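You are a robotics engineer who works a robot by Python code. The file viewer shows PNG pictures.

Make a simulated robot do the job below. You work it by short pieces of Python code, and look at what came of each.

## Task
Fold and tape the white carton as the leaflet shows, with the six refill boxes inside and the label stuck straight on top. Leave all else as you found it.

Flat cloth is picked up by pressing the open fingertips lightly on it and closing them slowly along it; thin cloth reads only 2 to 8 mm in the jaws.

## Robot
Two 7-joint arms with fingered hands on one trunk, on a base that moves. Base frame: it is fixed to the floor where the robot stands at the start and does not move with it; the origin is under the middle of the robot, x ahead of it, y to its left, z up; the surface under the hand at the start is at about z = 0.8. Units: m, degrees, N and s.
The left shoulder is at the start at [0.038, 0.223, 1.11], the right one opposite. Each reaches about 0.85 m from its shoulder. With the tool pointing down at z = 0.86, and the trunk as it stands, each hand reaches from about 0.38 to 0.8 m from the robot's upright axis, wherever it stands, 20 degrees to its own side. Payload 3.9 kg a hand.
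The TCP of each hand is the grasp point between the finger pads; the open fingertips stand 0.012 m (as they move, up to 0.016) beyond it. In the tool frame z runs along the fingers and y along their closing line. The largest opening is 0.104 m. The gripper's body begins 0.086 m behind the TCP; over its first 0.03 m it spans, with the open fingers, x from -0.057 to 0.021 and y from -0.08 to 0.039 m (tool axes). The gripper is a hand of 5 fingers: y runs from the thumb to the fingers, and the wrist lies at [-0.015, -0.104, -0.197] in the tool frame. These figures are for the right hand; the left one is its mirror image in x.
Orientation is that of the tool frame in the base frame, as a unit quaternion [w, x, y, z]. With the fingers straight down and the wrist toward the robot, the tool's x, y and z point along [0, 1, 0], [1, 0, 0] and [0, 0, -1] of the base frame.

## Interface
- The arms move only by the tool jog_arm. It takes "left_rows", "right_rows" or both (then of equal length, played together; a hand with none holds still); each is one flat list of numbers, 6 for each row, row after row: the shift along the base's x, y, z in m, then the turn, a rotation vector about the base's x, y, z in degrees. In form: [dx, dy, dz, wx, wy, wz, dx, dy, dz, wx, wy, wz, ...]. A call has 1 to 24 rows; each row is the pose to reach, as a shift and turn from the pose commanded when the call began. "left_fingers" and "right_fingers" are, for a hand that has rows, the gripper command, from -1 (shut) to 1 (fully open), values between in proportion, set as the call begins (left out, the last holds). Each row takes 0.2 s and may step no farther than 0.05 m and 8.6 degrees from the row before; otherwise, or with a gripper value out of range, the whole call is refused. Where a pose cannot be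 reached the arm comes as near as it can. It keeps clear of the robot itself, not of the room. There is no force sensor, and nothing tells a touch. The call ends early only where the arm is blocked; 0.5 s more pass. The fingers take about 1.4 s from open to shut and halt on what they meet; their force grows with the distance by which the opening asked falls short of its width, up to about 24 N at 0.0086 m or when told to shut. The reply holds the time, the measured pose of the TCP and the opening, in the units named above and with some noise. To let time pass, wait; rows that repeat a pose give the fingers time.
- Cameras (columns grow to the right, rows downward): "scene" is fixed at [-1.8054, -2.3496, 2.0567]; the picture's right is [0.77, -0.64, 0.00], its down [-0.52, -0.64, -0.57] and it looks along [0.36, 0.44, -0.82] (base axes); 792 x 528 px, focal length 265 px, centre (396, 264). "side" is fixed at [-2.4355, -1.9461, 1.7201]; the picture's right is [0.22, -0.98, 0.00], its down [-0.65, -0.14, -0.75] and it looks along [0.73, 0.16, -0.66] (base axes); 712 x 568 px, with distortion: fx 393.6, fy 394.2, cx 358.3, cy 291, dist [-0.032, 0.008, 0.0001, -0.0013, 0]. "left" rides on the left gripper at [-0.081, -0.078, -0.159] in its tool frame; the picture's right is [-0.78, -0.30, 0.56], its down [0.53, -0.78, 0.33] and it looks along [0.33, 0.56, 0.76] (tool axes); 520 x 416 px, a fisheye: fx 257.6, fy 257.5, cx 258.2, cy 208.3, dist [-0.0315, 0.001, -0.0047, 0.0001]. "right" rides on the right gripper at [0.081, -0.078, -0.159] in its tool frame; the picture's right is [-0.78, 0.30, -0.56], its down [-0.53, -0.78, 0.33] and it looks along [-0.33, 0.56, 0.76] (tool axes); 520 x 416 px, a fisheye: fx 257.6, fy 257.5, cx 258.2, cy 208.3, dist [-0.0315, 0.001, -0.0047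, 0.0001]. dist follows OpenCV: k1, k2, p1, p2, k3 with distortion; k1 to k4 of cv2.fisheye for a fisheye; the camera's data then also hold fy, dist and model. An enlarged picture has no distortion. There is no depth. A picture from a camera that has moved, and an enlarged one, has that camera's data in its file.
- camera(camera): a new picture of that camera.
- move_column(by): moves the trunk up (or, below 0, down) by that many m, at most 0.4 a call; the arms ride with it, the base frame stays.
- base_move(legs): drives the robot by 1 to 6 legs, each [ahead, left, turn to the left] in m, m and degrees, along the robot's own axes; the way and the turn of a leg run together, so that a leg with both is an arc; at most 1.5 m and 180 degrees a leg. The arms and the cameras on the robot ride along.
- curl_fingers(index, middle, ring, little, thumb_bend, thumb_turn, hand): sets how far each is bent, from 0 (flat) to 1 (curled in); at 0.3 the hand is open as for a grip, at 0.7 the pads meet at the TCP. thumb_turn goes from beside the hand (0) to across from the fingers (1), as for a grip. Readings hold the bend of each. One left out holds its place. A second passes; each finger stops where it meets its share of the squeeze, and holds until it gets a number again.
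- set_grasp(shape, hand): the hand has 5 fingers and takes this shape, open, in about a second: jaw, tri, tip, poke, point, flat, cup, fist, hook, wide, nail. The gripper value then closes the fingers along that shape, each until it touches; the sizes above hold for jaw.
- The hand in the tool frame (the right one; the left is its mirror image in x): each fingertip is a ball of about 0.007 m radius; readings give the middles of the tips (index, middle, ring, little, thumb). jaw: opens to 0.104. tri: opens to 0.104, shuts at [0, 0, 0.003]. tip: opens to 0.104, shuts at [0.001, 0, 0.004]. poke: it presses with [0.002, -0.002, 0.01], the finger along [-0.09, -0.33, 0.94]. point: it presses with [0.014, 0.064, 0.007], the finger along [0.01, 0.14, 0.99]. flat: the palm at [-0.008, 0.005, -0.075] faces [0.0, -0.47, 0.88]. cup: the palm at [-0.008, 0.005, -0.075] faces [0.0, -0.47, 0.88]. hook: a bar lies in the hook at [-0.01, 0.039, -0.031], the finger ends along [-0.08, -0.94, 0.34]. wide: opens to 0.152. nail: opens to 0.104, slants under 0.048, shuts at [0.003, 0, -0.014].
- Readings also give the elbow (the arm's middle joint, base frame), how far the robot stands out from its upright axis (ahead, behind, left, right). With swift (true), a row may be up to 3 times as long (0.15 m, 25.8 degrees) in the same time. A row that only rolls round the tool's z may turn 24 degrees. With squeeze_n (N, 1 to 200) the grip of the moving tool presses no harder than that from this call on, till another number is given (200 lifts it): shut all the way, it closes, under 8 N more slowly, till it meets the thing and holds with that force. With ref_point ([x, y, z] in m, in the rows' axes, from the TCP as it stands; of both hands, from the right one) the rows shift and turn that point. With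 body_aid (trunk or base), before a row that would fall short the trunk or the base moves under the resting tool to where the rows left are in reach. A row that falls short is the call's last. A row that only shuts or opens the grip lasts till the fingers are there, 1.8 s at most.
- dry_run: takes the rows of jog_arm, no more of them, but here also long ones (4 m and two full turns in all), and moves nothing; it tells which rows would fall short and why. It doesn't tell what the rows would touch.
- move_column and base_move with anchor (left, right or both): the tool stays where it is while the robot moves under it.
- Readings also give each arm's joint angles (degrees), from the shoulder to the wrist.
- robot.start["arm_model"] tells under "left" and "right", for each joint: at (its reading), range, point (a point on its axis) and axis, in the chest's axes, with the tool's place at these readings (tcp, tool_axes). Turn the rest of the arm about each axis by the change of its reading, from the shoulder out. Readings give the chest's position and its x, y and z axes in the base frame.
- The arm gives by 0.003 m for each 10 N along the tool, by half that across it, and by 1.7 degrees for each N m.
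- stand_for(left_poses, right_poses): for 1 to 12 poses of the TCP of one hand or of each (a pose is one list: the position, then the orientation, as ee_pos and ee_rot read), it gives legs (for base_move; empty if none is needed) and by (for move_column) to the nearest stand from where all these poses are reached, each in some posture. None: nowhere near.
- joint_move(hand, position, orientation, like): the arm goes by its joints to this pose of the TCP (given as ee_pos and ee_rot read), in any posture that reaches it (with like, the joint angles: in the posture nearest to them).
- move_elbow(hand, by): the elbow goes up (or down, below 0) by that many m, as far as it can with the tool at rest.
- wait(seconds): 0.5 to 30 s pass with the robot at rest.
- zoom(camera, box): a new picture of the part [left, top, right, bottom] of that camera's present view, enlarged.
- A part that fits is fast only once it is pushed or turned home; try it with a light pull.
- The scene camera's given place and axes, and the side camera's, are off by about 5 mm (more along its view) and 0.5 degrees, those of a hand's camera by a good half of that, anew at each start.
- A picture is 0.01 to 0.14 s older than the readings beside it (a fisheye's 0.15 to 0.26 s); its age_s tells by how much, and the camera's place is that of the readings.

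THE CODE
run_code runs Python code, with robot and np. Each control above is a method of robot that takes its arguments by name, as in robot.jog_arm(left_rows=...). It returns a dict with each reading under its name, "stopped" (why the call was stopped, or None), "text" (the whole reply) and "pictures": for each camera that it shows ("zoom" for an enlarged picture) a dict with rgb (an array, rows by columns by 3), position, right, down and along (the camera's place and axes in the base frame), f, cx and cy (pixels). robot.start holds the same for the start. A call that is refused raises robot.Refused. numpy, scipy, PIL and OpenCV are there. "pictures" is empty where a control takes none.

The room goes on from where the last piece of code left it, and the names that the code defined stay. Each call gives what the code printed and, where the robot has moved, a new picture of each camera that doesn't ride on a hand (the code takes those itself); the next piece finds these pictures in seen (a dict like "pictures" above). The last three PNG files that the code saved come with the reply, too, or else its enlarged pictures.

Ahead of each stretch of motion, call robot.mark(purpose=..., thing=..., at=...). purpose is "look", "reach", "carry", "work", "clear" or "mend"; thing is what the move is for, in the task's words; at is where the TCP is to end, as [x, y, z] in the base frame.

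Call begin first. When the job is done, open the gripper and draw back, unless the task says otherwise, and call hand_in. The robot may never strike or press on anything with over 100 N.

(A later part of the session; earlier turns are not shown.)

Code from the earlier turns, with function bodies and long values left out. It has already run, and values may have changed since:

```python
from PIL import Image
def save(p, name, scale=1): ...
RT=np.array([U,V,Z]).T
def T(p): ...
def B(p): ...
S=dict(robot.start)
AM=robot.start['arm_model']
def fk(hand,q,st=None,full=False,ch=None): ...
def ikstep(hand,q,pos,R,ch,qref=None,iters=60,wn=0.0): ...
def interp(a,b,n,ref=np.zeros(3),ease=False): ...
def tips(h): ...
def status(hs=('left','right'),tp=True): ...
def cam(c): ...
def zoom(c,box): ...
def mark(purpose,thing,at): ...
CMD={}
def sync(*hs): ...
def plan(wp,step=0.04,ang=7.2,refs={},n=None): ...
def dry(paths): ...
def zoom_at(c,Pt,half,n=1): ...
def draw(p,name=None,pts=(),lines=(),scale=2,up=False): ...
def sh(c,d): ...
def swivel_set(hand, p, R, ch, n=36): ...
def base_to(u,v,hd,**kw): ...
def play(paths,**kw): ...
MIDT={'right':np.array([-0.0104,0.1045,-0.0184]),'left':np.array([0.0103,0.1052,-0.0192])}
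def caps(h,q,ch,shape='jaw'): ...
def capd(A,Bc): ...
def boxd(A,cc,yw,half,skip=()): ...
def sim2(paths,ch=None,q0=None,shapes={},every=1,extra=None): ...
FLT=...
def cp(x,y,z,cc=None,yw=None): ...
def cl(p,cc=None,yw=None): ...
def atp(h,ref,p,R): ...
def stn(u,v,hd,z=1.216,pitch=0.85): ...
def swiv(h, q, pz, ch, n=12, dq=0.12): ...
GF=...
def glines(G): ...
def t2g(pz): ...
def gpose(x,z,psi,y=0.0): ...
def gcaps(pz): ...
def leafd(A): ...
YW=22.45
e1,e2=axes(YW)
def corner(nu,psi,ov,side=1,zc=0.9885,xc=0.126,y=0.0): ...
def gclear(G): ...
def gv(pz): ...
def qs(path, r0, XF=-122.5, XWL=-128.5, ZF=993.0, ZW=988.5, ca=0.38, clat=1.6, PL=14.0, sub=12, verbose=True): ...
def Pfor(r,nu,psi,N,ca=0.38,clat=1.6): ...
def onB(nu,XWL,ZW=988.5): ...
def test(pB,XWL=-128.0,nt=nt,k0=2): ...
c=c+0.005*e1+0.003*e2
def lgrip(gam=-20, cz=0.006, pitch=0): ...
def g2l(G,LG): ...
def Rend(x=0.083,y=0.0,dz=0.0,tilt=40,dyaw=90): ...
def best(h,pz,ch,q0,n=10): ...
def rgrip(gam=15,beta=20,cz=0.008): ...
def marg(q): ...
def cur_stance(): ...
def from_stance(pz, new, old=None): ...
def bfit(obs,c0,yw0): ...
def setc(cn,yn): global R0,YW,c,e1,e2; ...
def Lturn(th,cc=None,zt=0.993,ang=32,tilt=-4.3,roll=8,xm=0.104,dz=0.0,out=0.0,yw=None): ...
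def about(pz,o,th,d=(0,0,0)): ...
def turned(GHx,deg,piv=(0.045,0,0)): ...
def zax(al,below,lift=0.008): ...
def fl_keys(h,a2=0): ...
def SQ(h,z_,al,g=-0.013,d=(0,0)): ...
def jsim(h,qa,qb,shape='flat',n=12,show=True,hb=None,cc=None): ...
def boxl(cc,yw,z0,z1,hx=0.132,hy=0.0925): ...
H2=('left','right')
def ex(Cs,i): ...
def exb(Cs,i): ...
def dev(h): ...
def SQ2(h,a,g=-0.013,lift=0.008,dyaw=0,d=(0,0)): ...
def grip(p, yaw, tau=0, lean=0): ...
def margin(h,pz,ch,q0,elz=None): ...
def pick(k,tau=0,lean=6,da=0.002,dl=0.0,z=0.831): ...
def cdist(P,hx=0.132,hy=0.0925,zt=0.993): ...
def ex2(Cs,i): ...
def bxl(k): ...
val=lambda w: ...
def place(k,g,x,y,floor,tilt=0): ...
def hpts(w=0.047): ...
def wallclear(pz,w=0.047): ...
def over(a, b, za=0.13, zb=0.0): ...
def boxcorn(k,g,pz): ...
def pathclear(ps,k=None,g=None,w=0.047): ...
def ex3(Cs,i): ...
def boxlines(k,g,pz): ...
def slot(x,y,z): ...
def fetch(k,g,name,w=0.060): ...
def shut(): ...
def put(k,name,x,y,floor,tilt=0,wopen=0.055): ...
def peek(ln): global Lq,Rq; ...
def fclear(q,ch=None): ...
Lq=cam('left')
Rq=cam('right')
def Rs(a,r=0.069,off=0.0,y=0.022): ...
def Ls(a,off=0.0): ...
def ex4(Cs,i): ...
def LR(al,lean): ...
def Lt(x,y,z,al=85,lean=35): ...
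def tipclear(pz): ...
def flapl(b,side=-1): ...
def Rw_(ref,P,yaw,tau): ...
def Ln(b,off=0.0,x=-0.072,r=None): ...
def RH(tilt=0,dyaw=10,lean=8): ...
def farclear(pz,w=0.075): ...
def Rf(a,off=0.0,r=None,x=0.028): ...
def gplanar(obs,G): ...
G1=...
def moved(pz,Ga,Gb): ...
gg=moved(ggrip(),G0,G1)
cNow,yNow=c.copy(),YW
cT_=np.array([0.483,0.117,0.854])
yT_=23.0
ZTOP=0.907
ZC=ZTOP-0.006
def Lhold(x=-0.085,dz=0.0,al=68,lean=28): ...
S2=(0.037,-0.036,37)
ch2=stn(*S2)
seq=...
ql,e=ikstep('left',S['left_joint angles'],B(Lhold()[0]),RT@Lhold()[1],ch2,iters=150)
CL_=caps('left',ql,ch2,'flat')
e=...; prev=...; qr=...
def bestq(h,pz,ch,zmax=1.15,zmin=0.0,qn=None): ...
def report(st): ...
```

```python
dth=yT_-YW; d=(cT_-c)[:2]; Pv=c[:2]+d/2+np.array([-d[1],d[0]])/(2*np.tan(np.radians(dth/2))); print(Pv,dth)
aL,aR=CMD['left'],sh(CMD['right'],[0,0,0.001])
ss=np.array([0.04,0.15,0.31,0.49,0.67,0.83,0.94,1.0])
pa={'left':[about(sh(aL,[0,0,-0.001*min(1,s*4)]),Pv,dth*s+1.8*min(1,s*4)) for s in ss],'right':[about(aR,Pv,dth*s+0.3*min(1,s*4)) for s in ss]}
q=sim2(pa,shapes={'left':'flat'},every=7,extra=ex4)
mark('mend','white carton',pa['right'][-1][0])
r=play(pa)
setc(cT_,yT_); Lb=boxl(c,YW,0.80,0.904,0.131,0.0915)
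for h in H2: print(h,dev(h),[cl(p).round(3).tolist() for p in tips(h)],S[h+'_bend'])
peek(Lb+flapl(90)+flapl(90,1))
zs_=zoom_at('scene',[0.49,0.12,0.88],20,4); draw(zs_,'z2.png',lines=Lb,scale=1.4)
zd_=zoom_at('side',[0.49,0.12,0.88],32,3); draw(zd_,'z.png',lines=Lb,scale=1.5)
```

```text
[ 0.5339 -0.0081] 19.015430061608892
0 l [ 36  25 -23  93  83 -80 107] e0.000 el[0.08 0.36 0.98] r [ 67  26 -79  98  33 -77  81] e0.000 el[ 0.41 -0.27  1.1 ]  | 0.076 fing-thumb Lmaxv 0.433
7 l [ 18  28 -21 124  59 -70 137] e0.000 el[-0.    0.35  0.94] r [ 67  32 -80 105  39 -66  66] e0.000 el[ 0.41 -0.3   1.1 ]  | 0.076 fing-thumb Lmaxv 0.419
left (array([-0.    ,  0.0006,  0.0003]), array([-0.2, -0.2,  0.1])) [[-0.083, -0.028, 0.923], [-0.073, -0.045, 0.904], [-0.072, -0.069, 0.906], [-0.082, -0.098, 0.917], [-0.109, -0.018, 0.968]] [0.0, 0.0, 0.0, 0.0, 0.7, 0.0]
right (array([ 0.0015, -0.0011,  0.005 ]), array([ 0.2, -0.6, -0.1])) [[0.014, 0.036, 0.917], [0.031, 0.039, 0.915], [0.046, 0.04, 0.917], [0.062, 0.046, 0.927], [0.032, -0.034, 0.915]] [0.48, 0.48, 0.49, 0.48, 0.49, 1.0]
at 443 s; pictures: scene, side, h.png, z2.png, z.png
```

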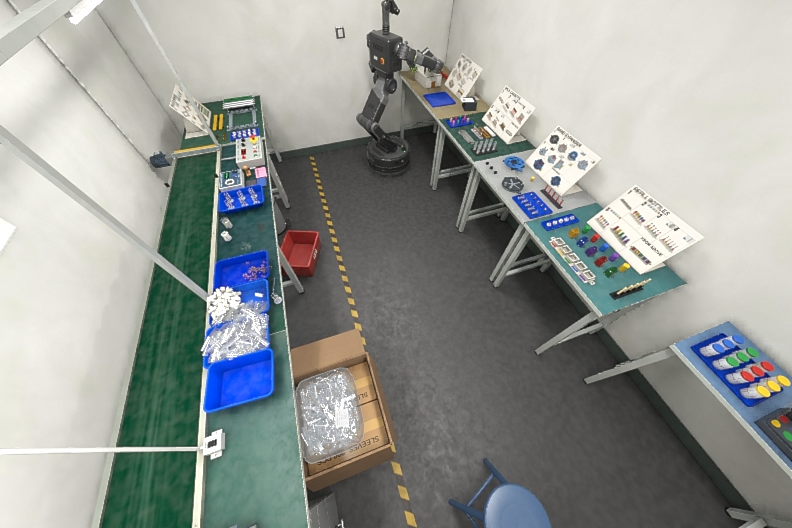

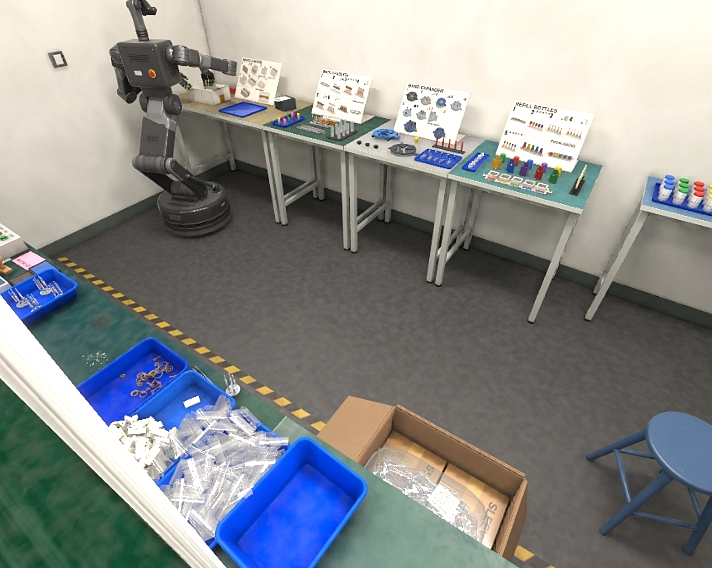

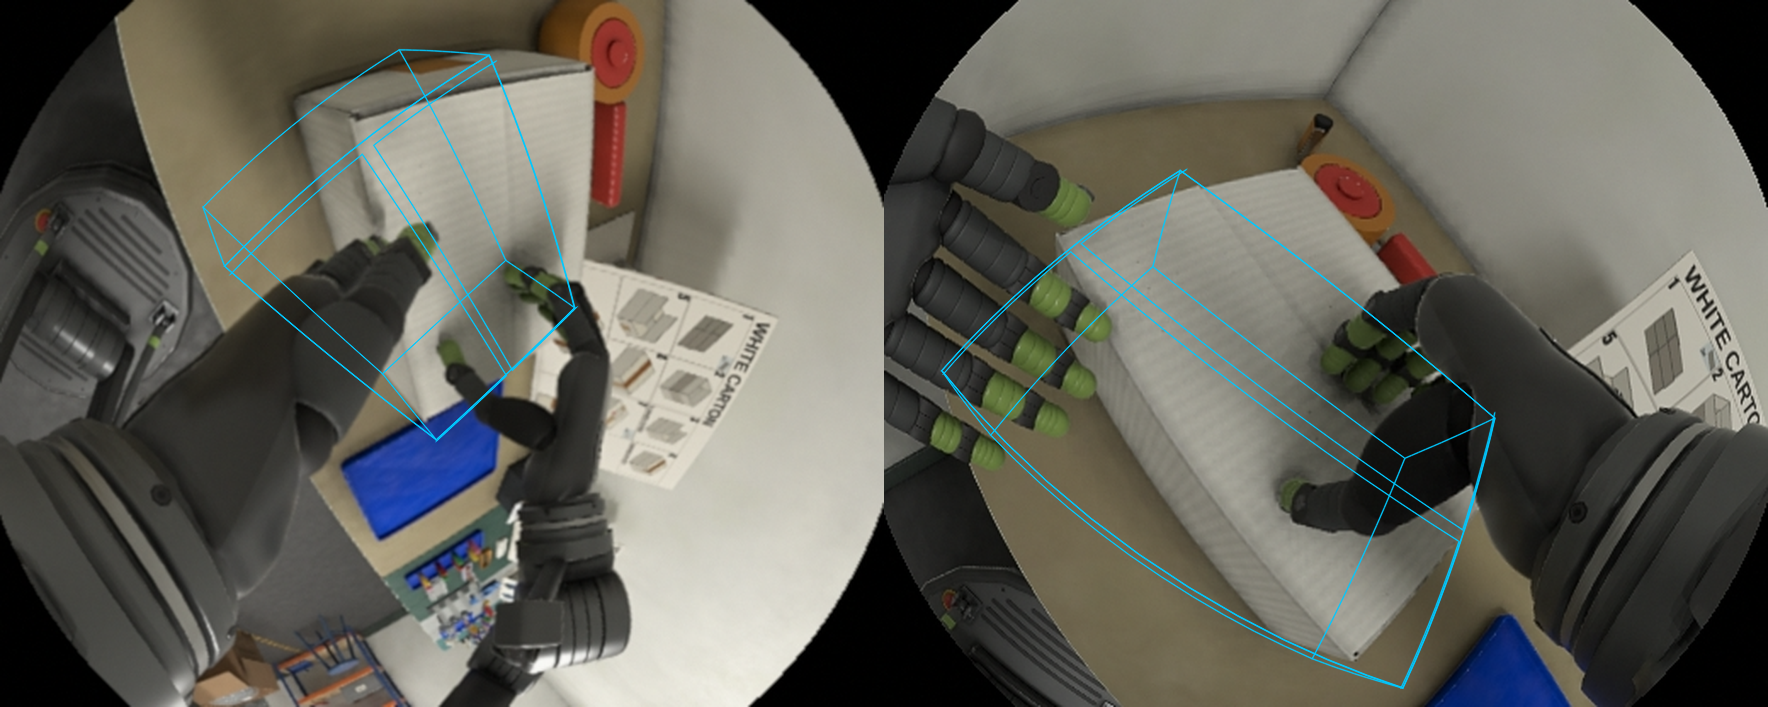

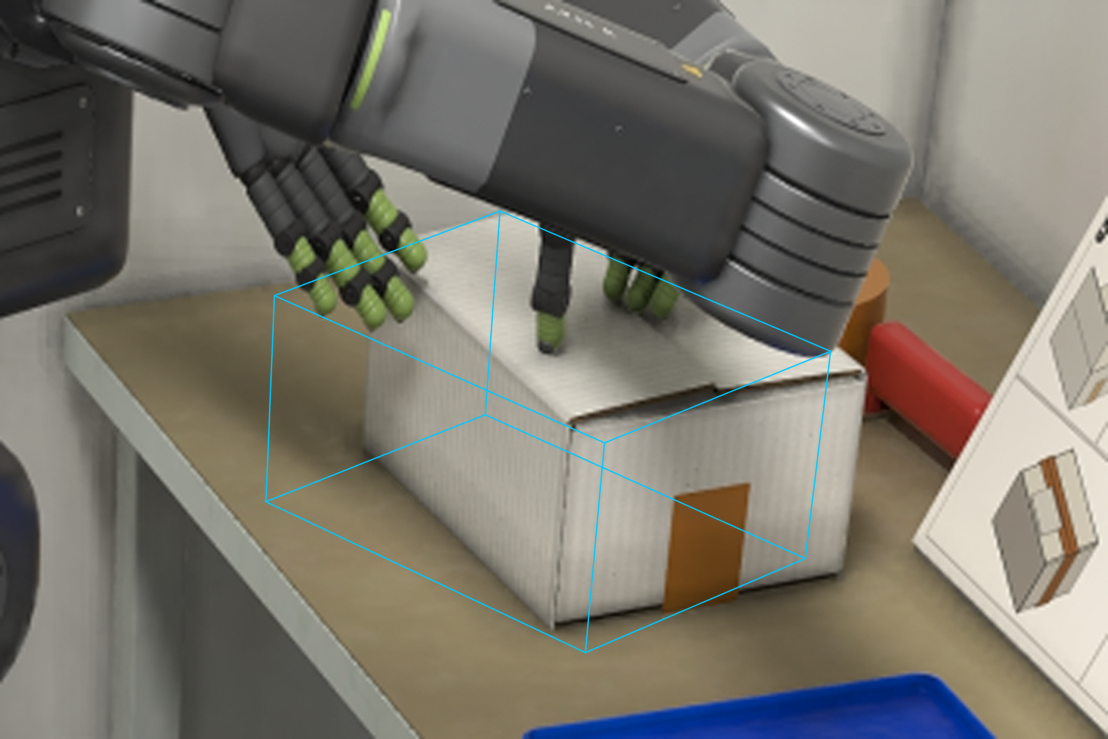

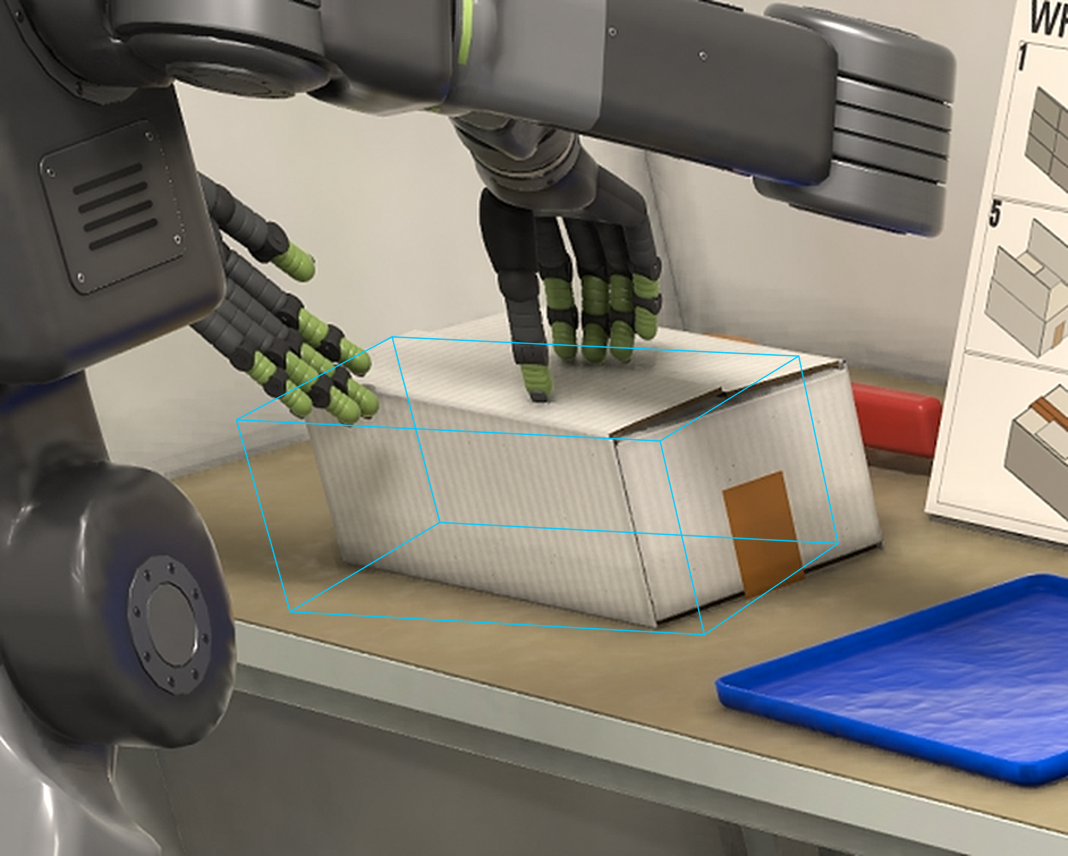

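```python
obs=[(zd_,343,561,1.5,(-0.1305,-0.0925,0.801)),(zd_,656,626,1.5,(0.131,-0.0925,0.801)),(zd_,882,544,1.5,(0.131,0.0925,0.801)),(zs_,364,451,1.4,(-0.1305,-0.0925,0.801)),(zs_,553,629,1.4,(0.131,-0.0925,0.801)),(zs_,843,573,1.4,(0.131,0.0925,0.801)),(Lq,355,117,1.7,(-0.129,-0.091,0.904)),(Lq,589,67,1.7,(-0.129,0.091,0.904)),(Rq,1355-884,655,1.7,(0.129,-0.091,0.904))]
cn,yn=bfit(obs,cNow,yNow); setc(cn,yn); Lb=boxl(c,YW,0.80,0.904,0.131,0.0915)
for h in H2: print(h,[cl(p).round(3).tolist() for p in tips(h)])
def qm(h,pz,ch,q0,cond,n=10):
    rng=np.array(AM[h]['range']); q,e=ikstep(h,q0,B(pz[0]),RT@pz[1],ch,iters=80)
    if e>2e-3: return -9
    b=-9
    for qq in swiv(h,q,pz,ch,n=n,dq=0.2):
        el=T(fk(h,qq,full=True,ch=ch)[2][3]); m=np.minimum(qq-rng[:,0],rng[:,1]-qq); m[3]=min(144-qq[3],(qq[3]-15)/2)
        if cond(el): b=max(b,m.min())
    return round(b)
okR=lambda el:True; okL=lambda el:el[1]<0.42 and el[2]>0.97
T0=lambda th,ang=60:Lturn(th,c+(cT_-c)*min(th/60,1),ZTOP,ang=ang,tilt=-8,roll=5,xm=0.092,dz=-0.0035,yw=YW)
for st in ((0.05,-0.01,30),(0.04,0.01,30),(0.05,0.02,26),(0.06,0.03,22),(0.04,0.03,28),(0.04,-0.02,22),(0.04,0.0,22)):
  for z_,pt in ((1.216,0.85),(1.16,3.4)):
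    ch=stn(*st,z_,pt)
    print(st,z_,'grasp',qm('right',gg,ch,[65,15,-70,40,40,-50,65],okR,4),'crn',qm('right',corner(45,-28,0.004,1,ZC),ch,[-10,43,41,120,96,-66,-68],okR,4),'top',qm('right',gpose(0.11,0.915,-12),ch,[15,59,10,134,70,-72,-39],okR,4),'hold',qm('left',Lhold(),ch,[40,22,-30,90,85,-80,105],okL,6),'turn',[qm('left',T0(t_),ch,q_,okL,6) for t_,q_ in((0,[78,-15,-89,40,106,-95,-125]),(45,[77,-8,-88,55,102,-71,-74]),(195,[78,-1,-92,75,50,-90,95]))])
```

```text
res [0.6 0.7 0.8 3.2 0.6 1.6 0.9 2.7 1.8] c [0.5279 0.1278] yaw 3.15
left [[-0.06, -0.1, 0.923], [-0.045, -0.113, 0.904], [-0.036, -0.135, 0.906], [-0.036, -0.166, 0.917], [-0.088, -0.099, 0.968]]
right [[0.01, -0.007, 0.917], [0.024, 0.002, 0.915], [0.038, 0.008, 0.917], [0.051, 0.019, 0.927], [0.05, -0.066, 0.915]]
(0.05, -0.01, 30) 1.216 grasp 12 crn 6 top 2 hold 31 turn [3, 14, 21]
(0.05, -0.01, 30) 1.16 grasp 17 crn 5 top 4 hold 32 turn [5, 16, 22]
(0.04, 0.01, 30) 1.216 grasp 13 crn 9 top 4 hold 30 turn [-9, 10, 17]
(0.04, 0.01, 30) 1.16 grasp 17 crn 8 top 6 hold 32 turn [-9, 11, 18]
(0.05, 0.02, 26) 1.216 grasp 12 crn 10 top 4 hold 35 turn [7, 16, 21]
(0.05, 0.02, 26) 1.16 grasp 17 crn 9 top 6 hold -9 turn [8, 17, 22]
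(0.06, 0.03, 22) 1.216 grasp 12 crn 11 top 5 hold 38 turn [14, 22, 25]
(0.06, 0.03, 22) 1.16 grasp 16 crn 10 top 7 hold -9 turn [16, 23, 25]
(0.04, 0.03, 28) 1.216 grasp 14 crn 12 top 5 hold 32 turn [-9, 10, 17]
(0.04, 0.03, 28) 1.16 grasp 18 crn 11 top 7 hold -9 turn [0, 11, 17]
(0.04, -0.02, 22) 1.216 grasp -9 crn 12 top 10 hold 33 turn [15, 24, 30]
(0.04, -0.02, 22) 1.16 grasp -9 crn 11 top 12 hold 35 turn [17, 25, 30]
(0.04, 0.0, 22) 1.216 grasp -9 crn 13 top 10 hold 34 turn [14, 23, 27]
(0.04, 0.0, 22) 1.16 grasp 4 crn 12 top 11 hold 36 turn [15, 24, 27]
at 443 s; pictures: none, as the robot has not moved
```

```python
setc(np.array([0.5272,0.1273,0.854]),3.6); Lb=boxl(c,YW,0.80,0.904,0.131,0.0915)
a=CMD['left']; Lh=Lhold(dz=0.0)
print([cl(p).round(4).tolist() for p in Lh[0]+np.array(S['left_fingertips'])@Lh[1].T])
wp=[sh(a,[0,0,0.022]-0.004*e2),atp('left',MIDT['left'],cp(-0.066,-0.06,0.948),interp(a,Lh,2)[0][1]),sh(Lh,[0,0,0.024])]
pa=plan({'left':wp},step=0.028,refs={'left':MIDT['left']})['left']+[sh(Lh,[0,0,0.011]),sh(Lh,[0,0,0.002]),sh(Lh,[0,0,-0.003]-0.001*e1),sh(Lh,[0,0,-0.0055]-0.002*e1-0.001*e2)]
q=sim2({'left':pa},shapes={'left':'flat'},every=3,extra=ex4)
print([round(min(cdist(p,0.132,0.0925,0.912) for p in pz[0]+FLT['left']@pz[1].T)*1000-7) for pz in pa])
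mark('mend','long top flaps',pa[-1][0])
r=play({'left':pa})
for h in H2: print(h,dev(h),[cl(p).round(3).tolist() for p in tips(h)],S[h+'_bend'])
peek(Lb+flapl(90)+flapl(90,1))
zr_=zoom('right',[40,110,240,290]); save(zr_,'z.png',1.8)
```

```text
[[-0.0941, 0.0292, 0.9293], [-0.0854, 0.0117, 0.9107], [-0.0853, -0.0119, 0.9125], [-0.096, -0.0409, 0.9233], [-0.1195, 0.0399, 0.9746]]
0 l [ 18  28 -21 125  59 -71 139] e0.000 el[0.   0.35 0.94]  | 0.076 palm-cam Lmaxv 0.421
3 l [ 32  28 -21 110  74 -77 127] e0.000 el[0.06 0.37 0.97]  | 0.069 fing-palm Lmaxv 0.441
6 l [ 45  22 -24  83  84 -82 105] e0.000 el[0.13 0.36 1.01]  | 0.070 fing-fing Lmaxv 0.434
9 l [ 45  21 -25  78  84 -82 100] e0.000 el[0.13 0.36 1.01]  | 0.070 fing-fing Lmaxv 0.428
11 l [ 45  21 -25  77  84 -81  99] e0.000 el[0.13 0.36 1.01]  | 0.073 fing-fing Lmaxv 0.428
[15, 22, 25, 29, 29, 26, 21, 18, 5, -4, -9, -12]
left (array([-0.0002,  0.0013,  0.0028]), array([ 0.1, -0.2, -0. ])) [[-0.097, 0.028, 0.927], [-0.086, 0.012, 0.913], [-0.087, -0.012, 0.913], [-0.099, -0.042, 0.92], [-0.123, 0.039, 0.972]] [0.0, 0.02, 0.02, 0.0, 0.7, 0.0]
right (array([-0.0001,  0.0005,  0.0033]), array([-0.2,  0.1,  0.1])) [[0.007, -0.009, 0.915], [0.021, -0.001, 0.913], [0.036, 0.007, 0.914], [0.049, 0.018, 0.924], [0.046, -0.067, 0.914]] [0.49, 0.49, 0.49, 0.48, 0.5, 1.0]
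at 446 s; pictures: scene, side, h.png, z.png
```

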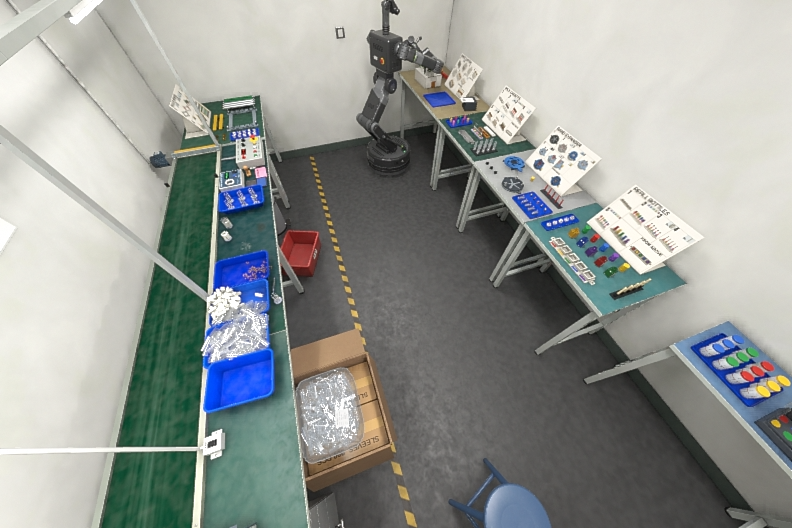

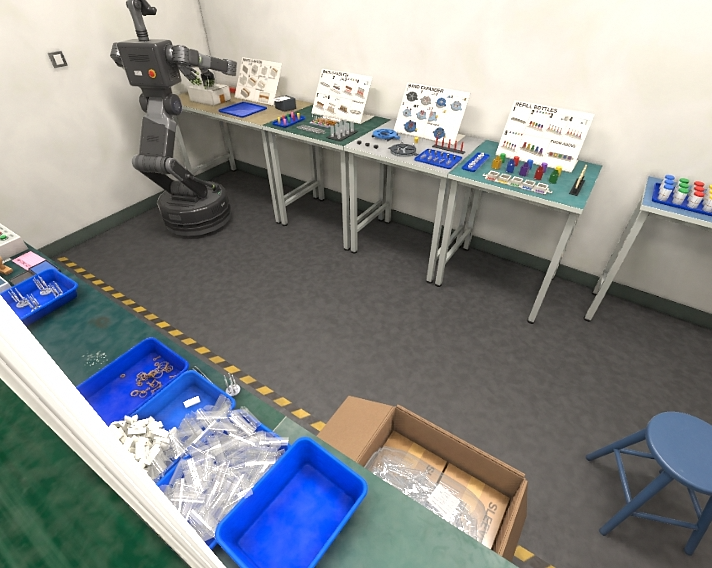

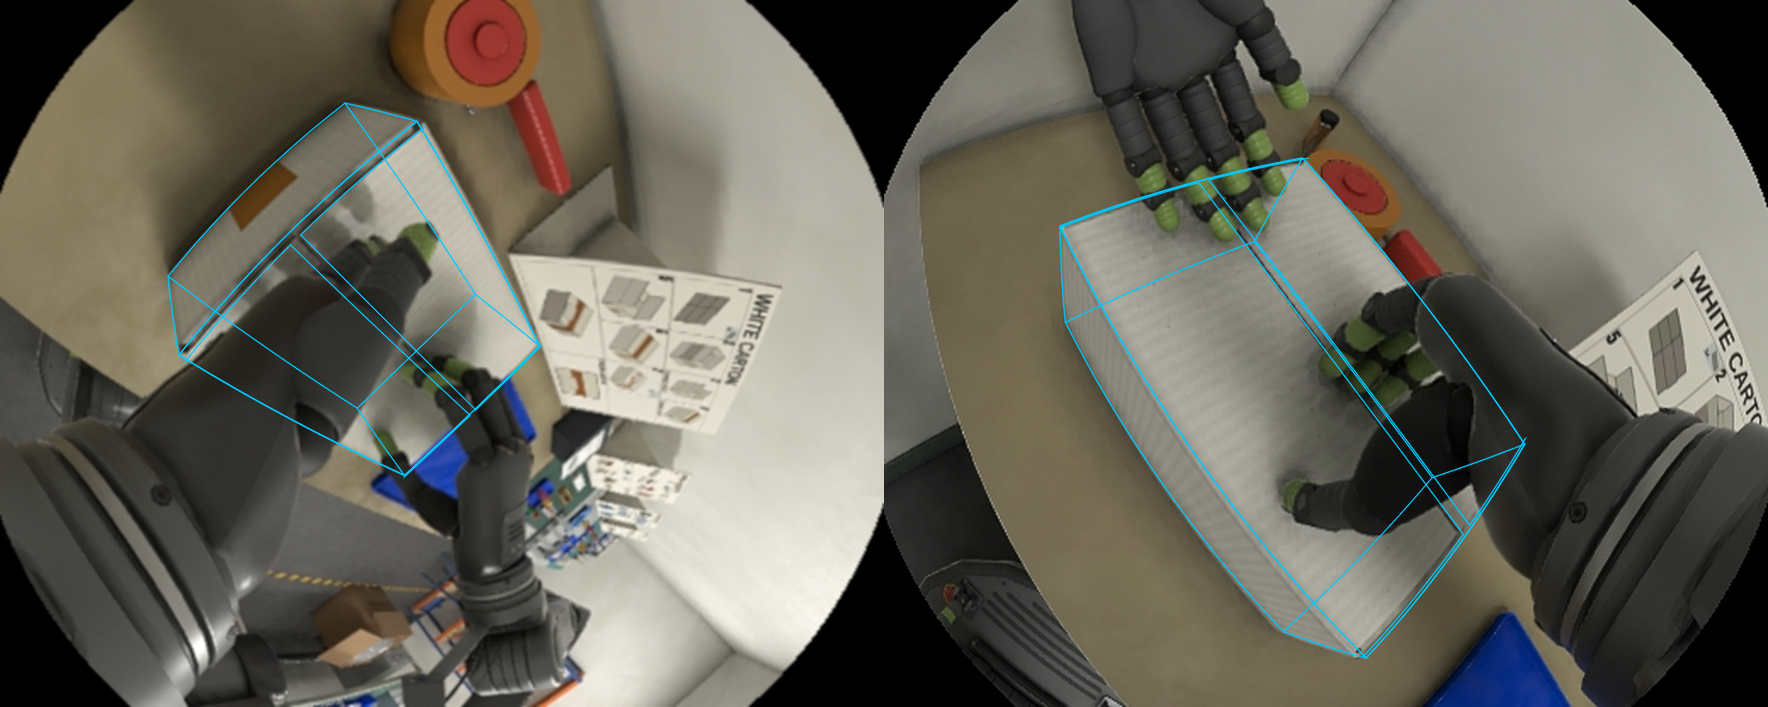

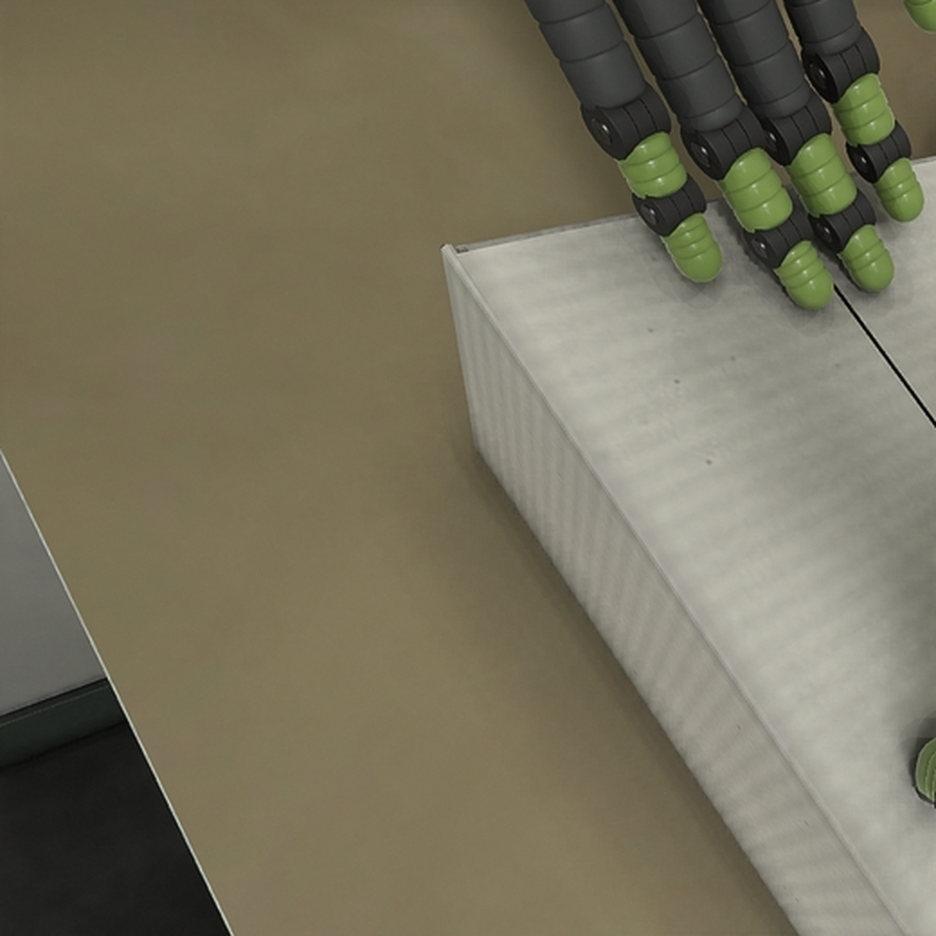

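```python
ST=(0.048,0.015,24)
ch=stn(*ST); print('grasp',qm('right',gg,ch,[65,15,-70,40,40,-50,65],okR,4),'top',qm('right',gpose(0.11,0.915,-12),ch,[15,59,10,134,70,-72,-39],okR,4))
Rpre=(np.array([0.675,0.185,1.0]),gg[1]); Rb=from_stance(Rpre,ST); print(Rb[0].round(3))
a=CMD['right']
pR=[sh(a,[0,0,0.002]),sh(a,[0,0,0.008])]; keep=CMD['right']; CMD['right']=pR[-1]
pR+=plan({'right':[sh(a,[0.005,0,0.04]),Rb]},step=0.036)['right']; CMD['right']=keep
aL=sh(CMD['left'],[0,0,-0.0025])
q=sim2({'right':pR,'left':[aL]*len(pR)},shapes={'left':'flat'},every=3,extra=lambda Cs,i:'leaf %.3f'%leafd(Cs['right']))
q2=sim2({'right':[Rpre,sh(gg,[0,0,0.105]),gg],'left':[aL]*3},ch=ch,q0=q,shapes={'left':'flat'},extra=lambda Cs,i:'leaf %.3f'%leafd(Cs['right'])+ex4(Cs,i))
mark('reach','tape gun',gg[0])
r=play({'right':pR,'left':[aL]*len(pR)})
for h in H2: print(h,dev(h),[cl(p).round(3).tolist() for p in tips(h)],S[h+'_bend'])
zs_=zoom_at('scene',[0.52,0.12,0.89],18,3); draw(zs_,'z2.png',scale=1.4)
zd_=zoom_at('side',[0.52,0.12,0.89],28,2); draw(zd_,'z.png',scale=1.5)
```

```text
grasp 8 top 7
[0.659 0.081 1.   ]
0 r [ 66  33 -80 106  39 -67  66] e0.000 el[ 0.41 -0.3   1.1 ] l [ 44  21 -24  77  83 -82  98] e0.000 el[0.13 0.36 1.  ]  | 0.073 fing-fing leaf 0.187
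3 r [ 71  33 -77 106  45 -70  64] e0.000 el[ 0.42 -0.3   1.12] l [ 44  21 -24  77  83 -82  98] e0.000 el[0.13 0.36 1.  ]  | 0.087 fing-fing leaf 0.199
6 r [ 76  28 -74  91  46 -76  68] e0.000 el[ 0.43 -0.27  1.15] l [ 44  21 -24  77  83 -82  98] e0.000 el[0.13 0.36 1.  ]  | 0.129 fing-thumb leaf 0.137
9 r [ 79  22 -74  74  44 -78  73] e0.000 el[ 0.43 -0.24  1.16] l [ 44  21 -24  77  83 -82  98] e0.000 el[0.13 0.36 1.  ]  | 0.154 fing-thumb leaf 0.080
0 r [ 79  21 -74  73  44 -78  73] e0.000 el[ 0.47 -0.15  1.16] l [ 41  16 -29  86  80 -79 105] e0.000 el[0.14 0.39 0.99]  | 0.109 fing-thumb leaf 0.144Lmaxv 0.459
1 r [ 76  13 -75  47  44 -61  62] e0.000 el[ 0.46 -0.11  1.14] l [ 41  16 -29  86  80 -79 105] e0.000 el[0.14 0.39 0.99]  | 0.144 cam-cam leaf 0.101Lmaxv 0.459
2 r [ 69   6 -76  31  42 -47  60] e0.000 el[ 0.43 -0.07  1.1 ] l [ 41  16 -29  86  80 -79 105] e0.000 el[0.14 0.39 0.99]  | 0.106 fing-fore leaf 0.094Lmaxv 0.459
left (array([-0.0005, -0.0015,  0.0079]), array([-0.2, -0.4, -0.1])) [[-0.094, 0.028, 0.929], [-0.084, 0.011, 0.913], [-0.086, -0.014, 0.913], [-0.096, -0.042, 0.923], [-0.12, 0.039, 0.975]] [0.0, 0.01, 0.0, 0.0, 0.7, 0.0]
right (array([-0.0003, -0.0019,  0.0018]), array([-0.1,  0.3, -0.1])) [[0.051, 0.164, 0.999], [0.068, 0.163, 0.997], [0.084, 0.162, 0.998], [0.101, 0.164, 1.008], [0.052, 0.092, 0.999]] [0.49, 0.49, 0.49, 0.48, 0.49, 1.0]
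at 449 s; pictures: scene, side, z2.png, z.png
```

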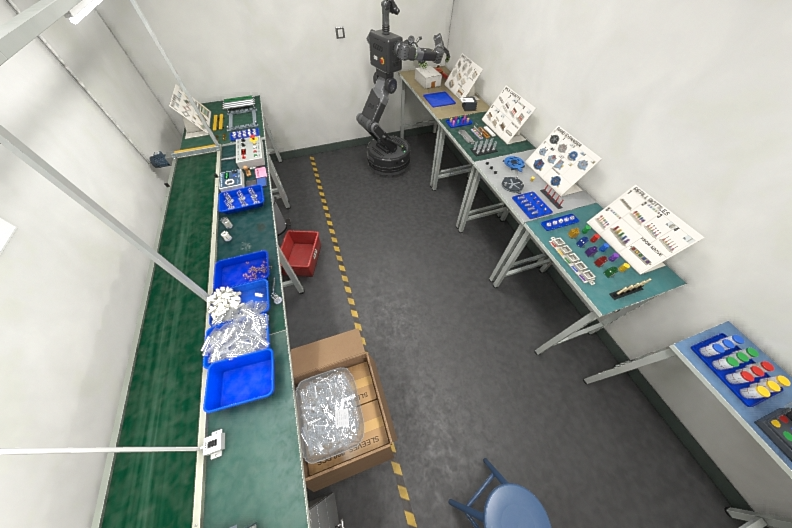

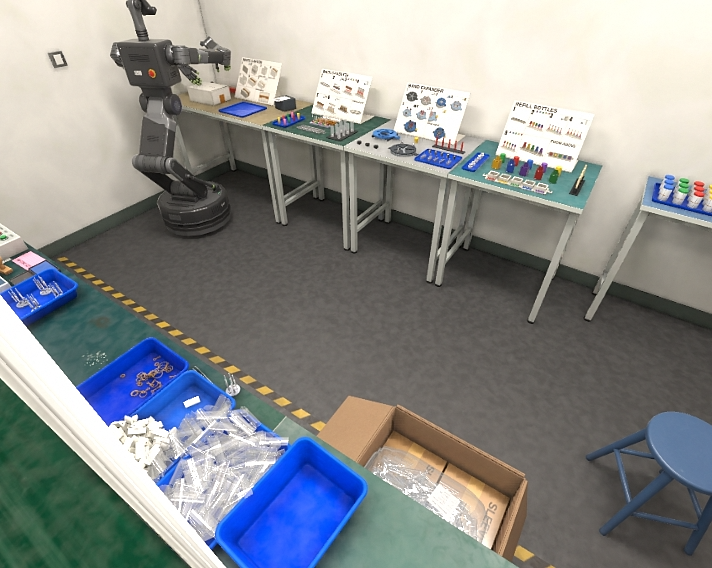

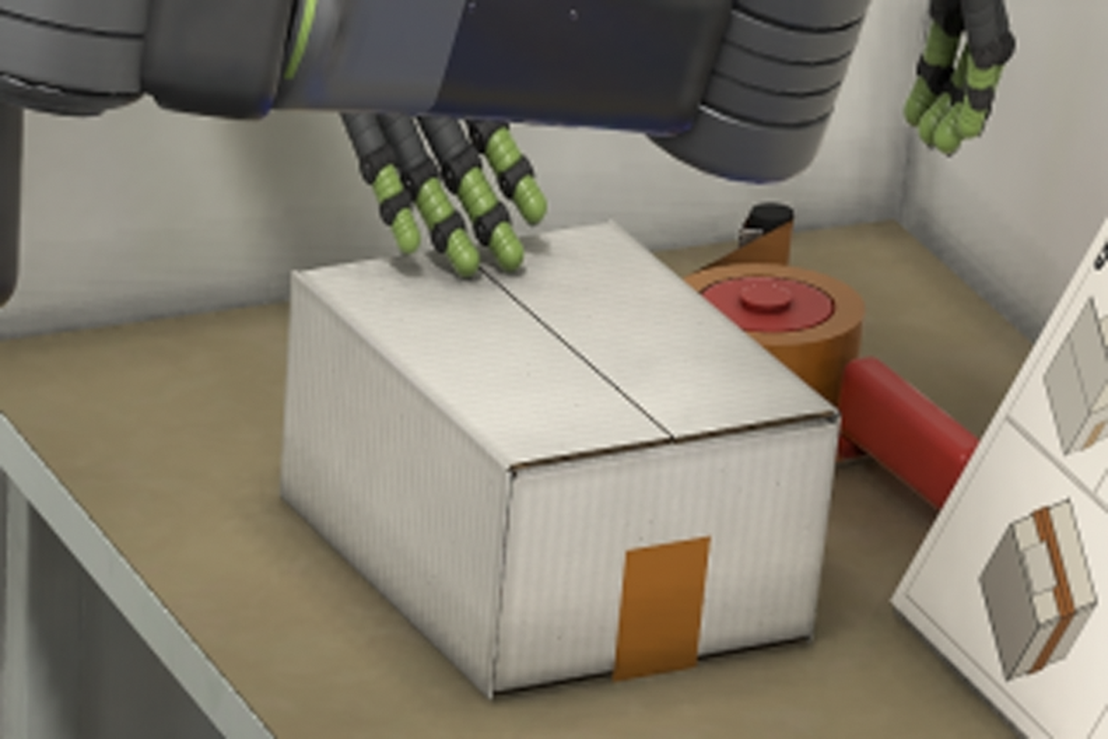

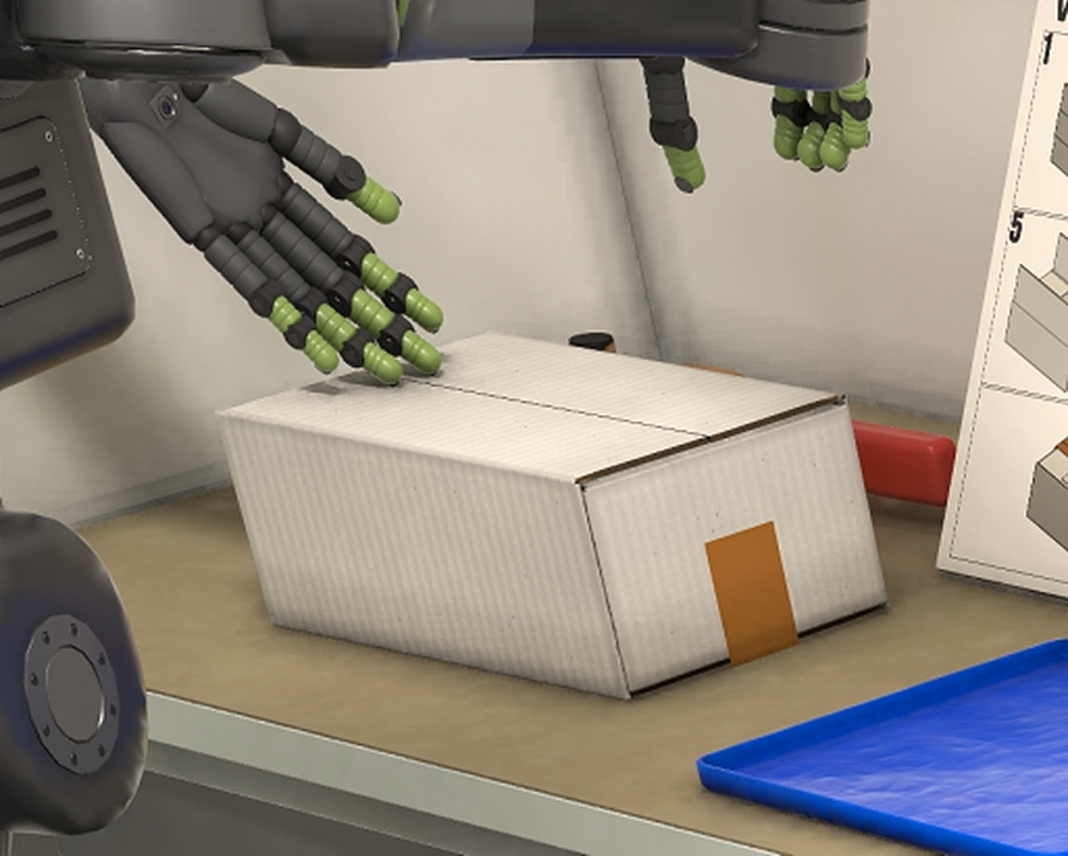

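```python
Lc0=CMD['left']
r=base_to(*ST,anchor='left'); print([l for l in r['text'].split('\n') if l.split(':')[0] not in robot.start])
print('left vs old cmd',dev('left'))
sync(); status(tp=False)
for h in H2: print(h,[cl(p).round(3).tolist() for p in tips(h)],S[h+'_bend'])
zs_=zoom_at('scene',[0.52,0.12,0.89],18,3); draw(zs_,'z2.png',lines=Lb,scale=1.4)
Rq=cam('right'); Lq=cam('left')
Image.fromarray(np.hstack([draw(Lq,lines=glines(G1)+Lb,scale=1.7),draw(Rq,lines=glines(G1)+Lb,scale=1.7)])).save('h.png')
```

```text
[]
left vs old cmd (array([ 0.0008, -0.0041,  0.009 ]), array([ 0.1, -0.2,  0.2]))
left tcp [0.5135 0.1892 1.0172] q [ 42  16 -29  86  79 -79 107] elbow [0.138 0.388 0.99 ] bend [0.0, 0.0, 0.0, 0.0, 0.7, 0.0] w 0.0
right tcp [0.6741 0.1811 1.0012] q [ 79  22 -74  74  44 -78  73] elbow [ 0.473 -0.152  1.161] bend [0.49, 0.49, 0.49, 0.48, 0.49, 1.0] w 0.0562
t 451.6 robot [0.046 0.018] 24.5 chest [0.023 0.006 1.218] pitch 0.8 [-0.332, 0.06]
left [[-0.092, 0.029, 0.931], [-0.084, 0.012, 0.913], [-0.087, -0.011, 0.913], [-0.094, -0.041, 0.924], [-0.118, 0.039, 0.976]] [0.0, 0.0, 0.0, 0.0, 0.7, 0.0]
right [[-0.052, 0.185, 0.998], [-0.036, 0.185, 0.996], [-0.019, 0.185, 0.997], [-0.002, 0.189, 1.007], [-0.046, 0.113, 0.998]] [0.49, 0.49, 0.49, 0.48, 0.49, 1.0]
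at 452 s; pictures: scene, side, z2.png, h.png
```

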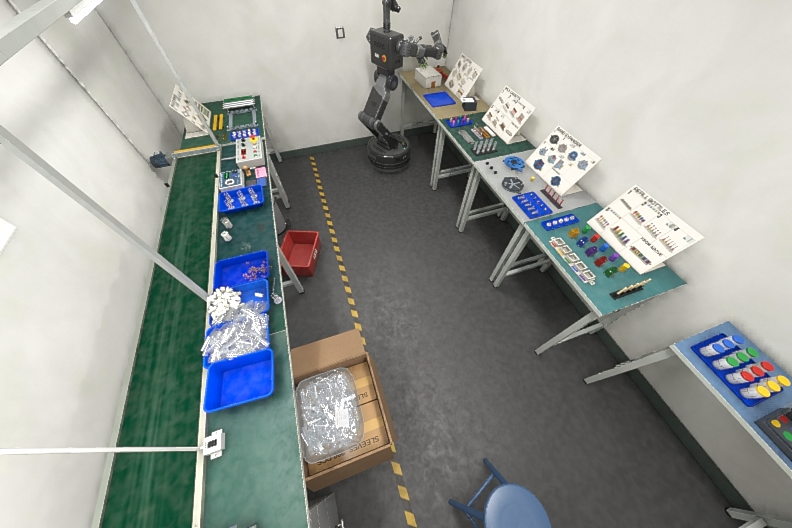

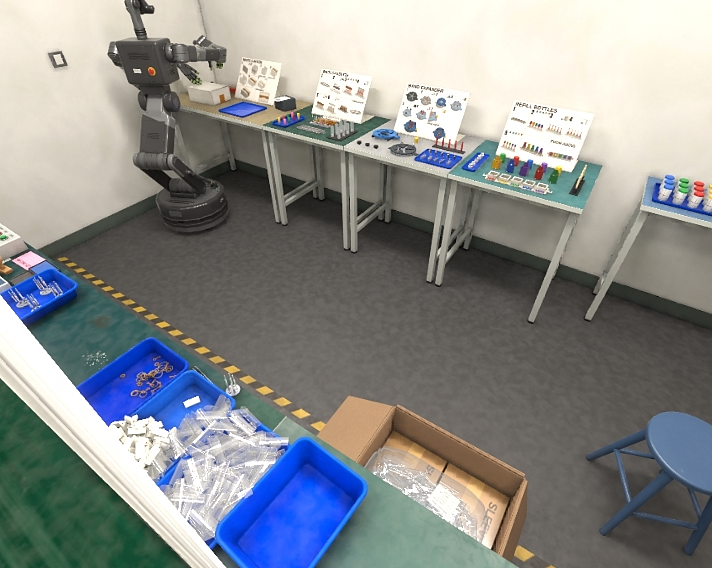

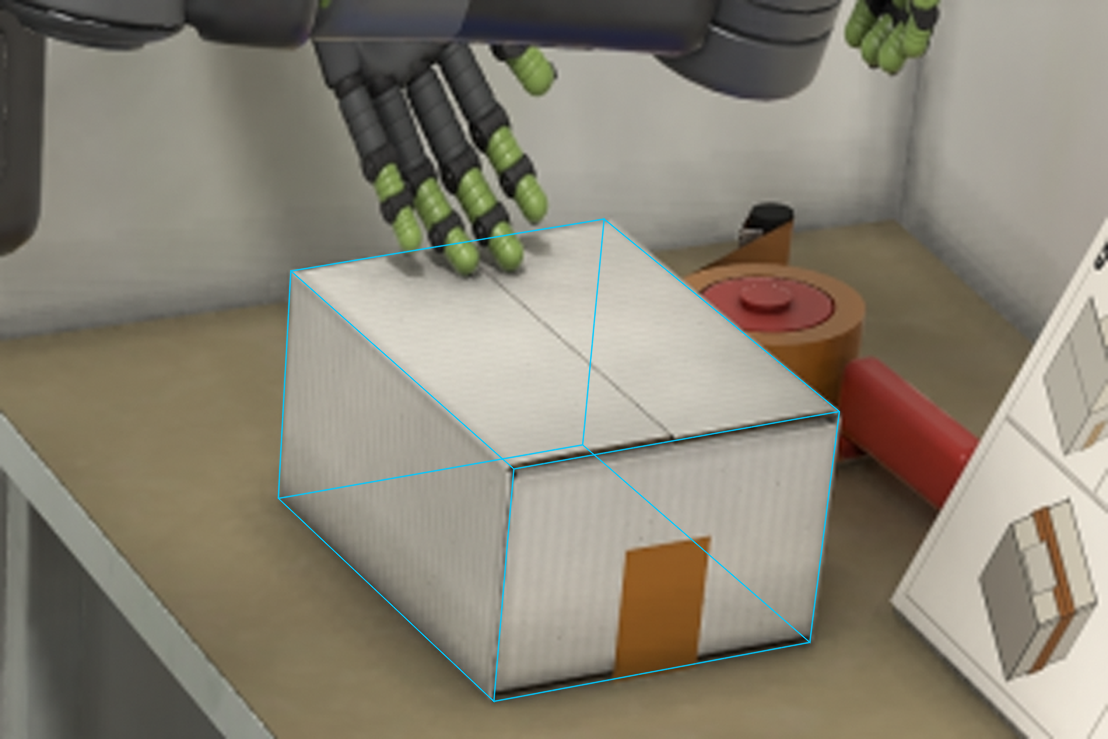

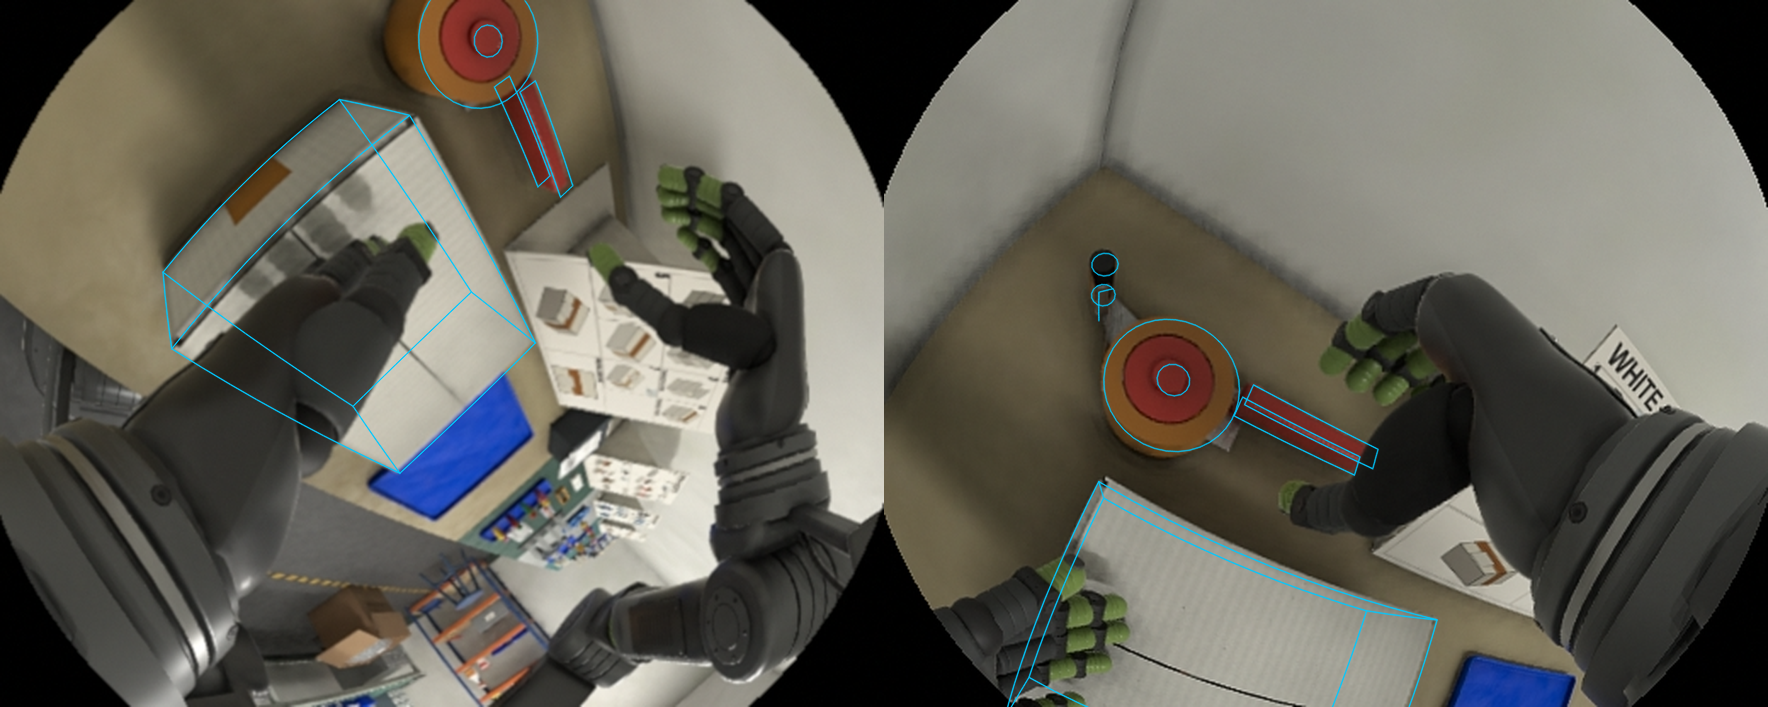

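```python
g_=sh(gg,[0,0,-0.001])
pR=plan({'right':[sh(g_,[-0.03,0,0.14]),sh(g_,[-0.003,0,0.07]),sh(g_,[0,0,0.006])]},step=0.034)['right']+[g_]
r=dry({'right':pR})
if 'every row is in reach' in r['text']:
    mark('reach','tape gun',g_[0])
    r=play({'right':pR},right_fingers=0.0,squeeze_n=200); print(dev('right')); status(('right',))
    Rq=cam('right'); Lq=cam('left')
    Image.fromarray(np.hstack([draw(Lq,lines=glines(G1),scale=1.7),draw(Rq,lines=glines(G1),scale=1.7)])).save('h.png')
    print('tips in gun frame',((tips('right')-G1[0])@G1[1]).round(4).tolist())
```

```text
dry: every row is in reach
(array([ 0.0003, -0.0005,  0.0008]), array([-0. ,  0.3, -0.1]))
right tcp [0.7442 0.1836 0.8263] q [ 68   7 -74  32  40 -48  59] elbow [ 0.434 -0.073  1.097] bend [0.5, 0.5, 0.5, 0.5, 0.5, 1.0] w 0.0517
   tips [[0.7768, 0.1931, 0.8234], [0.7779, 0.1765, 0.8208], [0.7801, 0.1595, 0.823], [0.783, 0.1434, 0.8325], [0.7097, 0.1805, 0.823]]
t 454.8 robot [0.046 0.018] 24.5 chest [0.025 0.007 1.217] pitch 0.9 [-0.332, 0.06]
tips in gun frame [[0.0503, -0.0335, -0.0072], [0.0337, -0.0333, -0.0097], [0.0166, -0.034, -0.0076], [0.0003, -0.0356, 0.002], [0.0434, 0.0344, -0.0075]]
at 455 s; pictures: scene, side, h.png
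```

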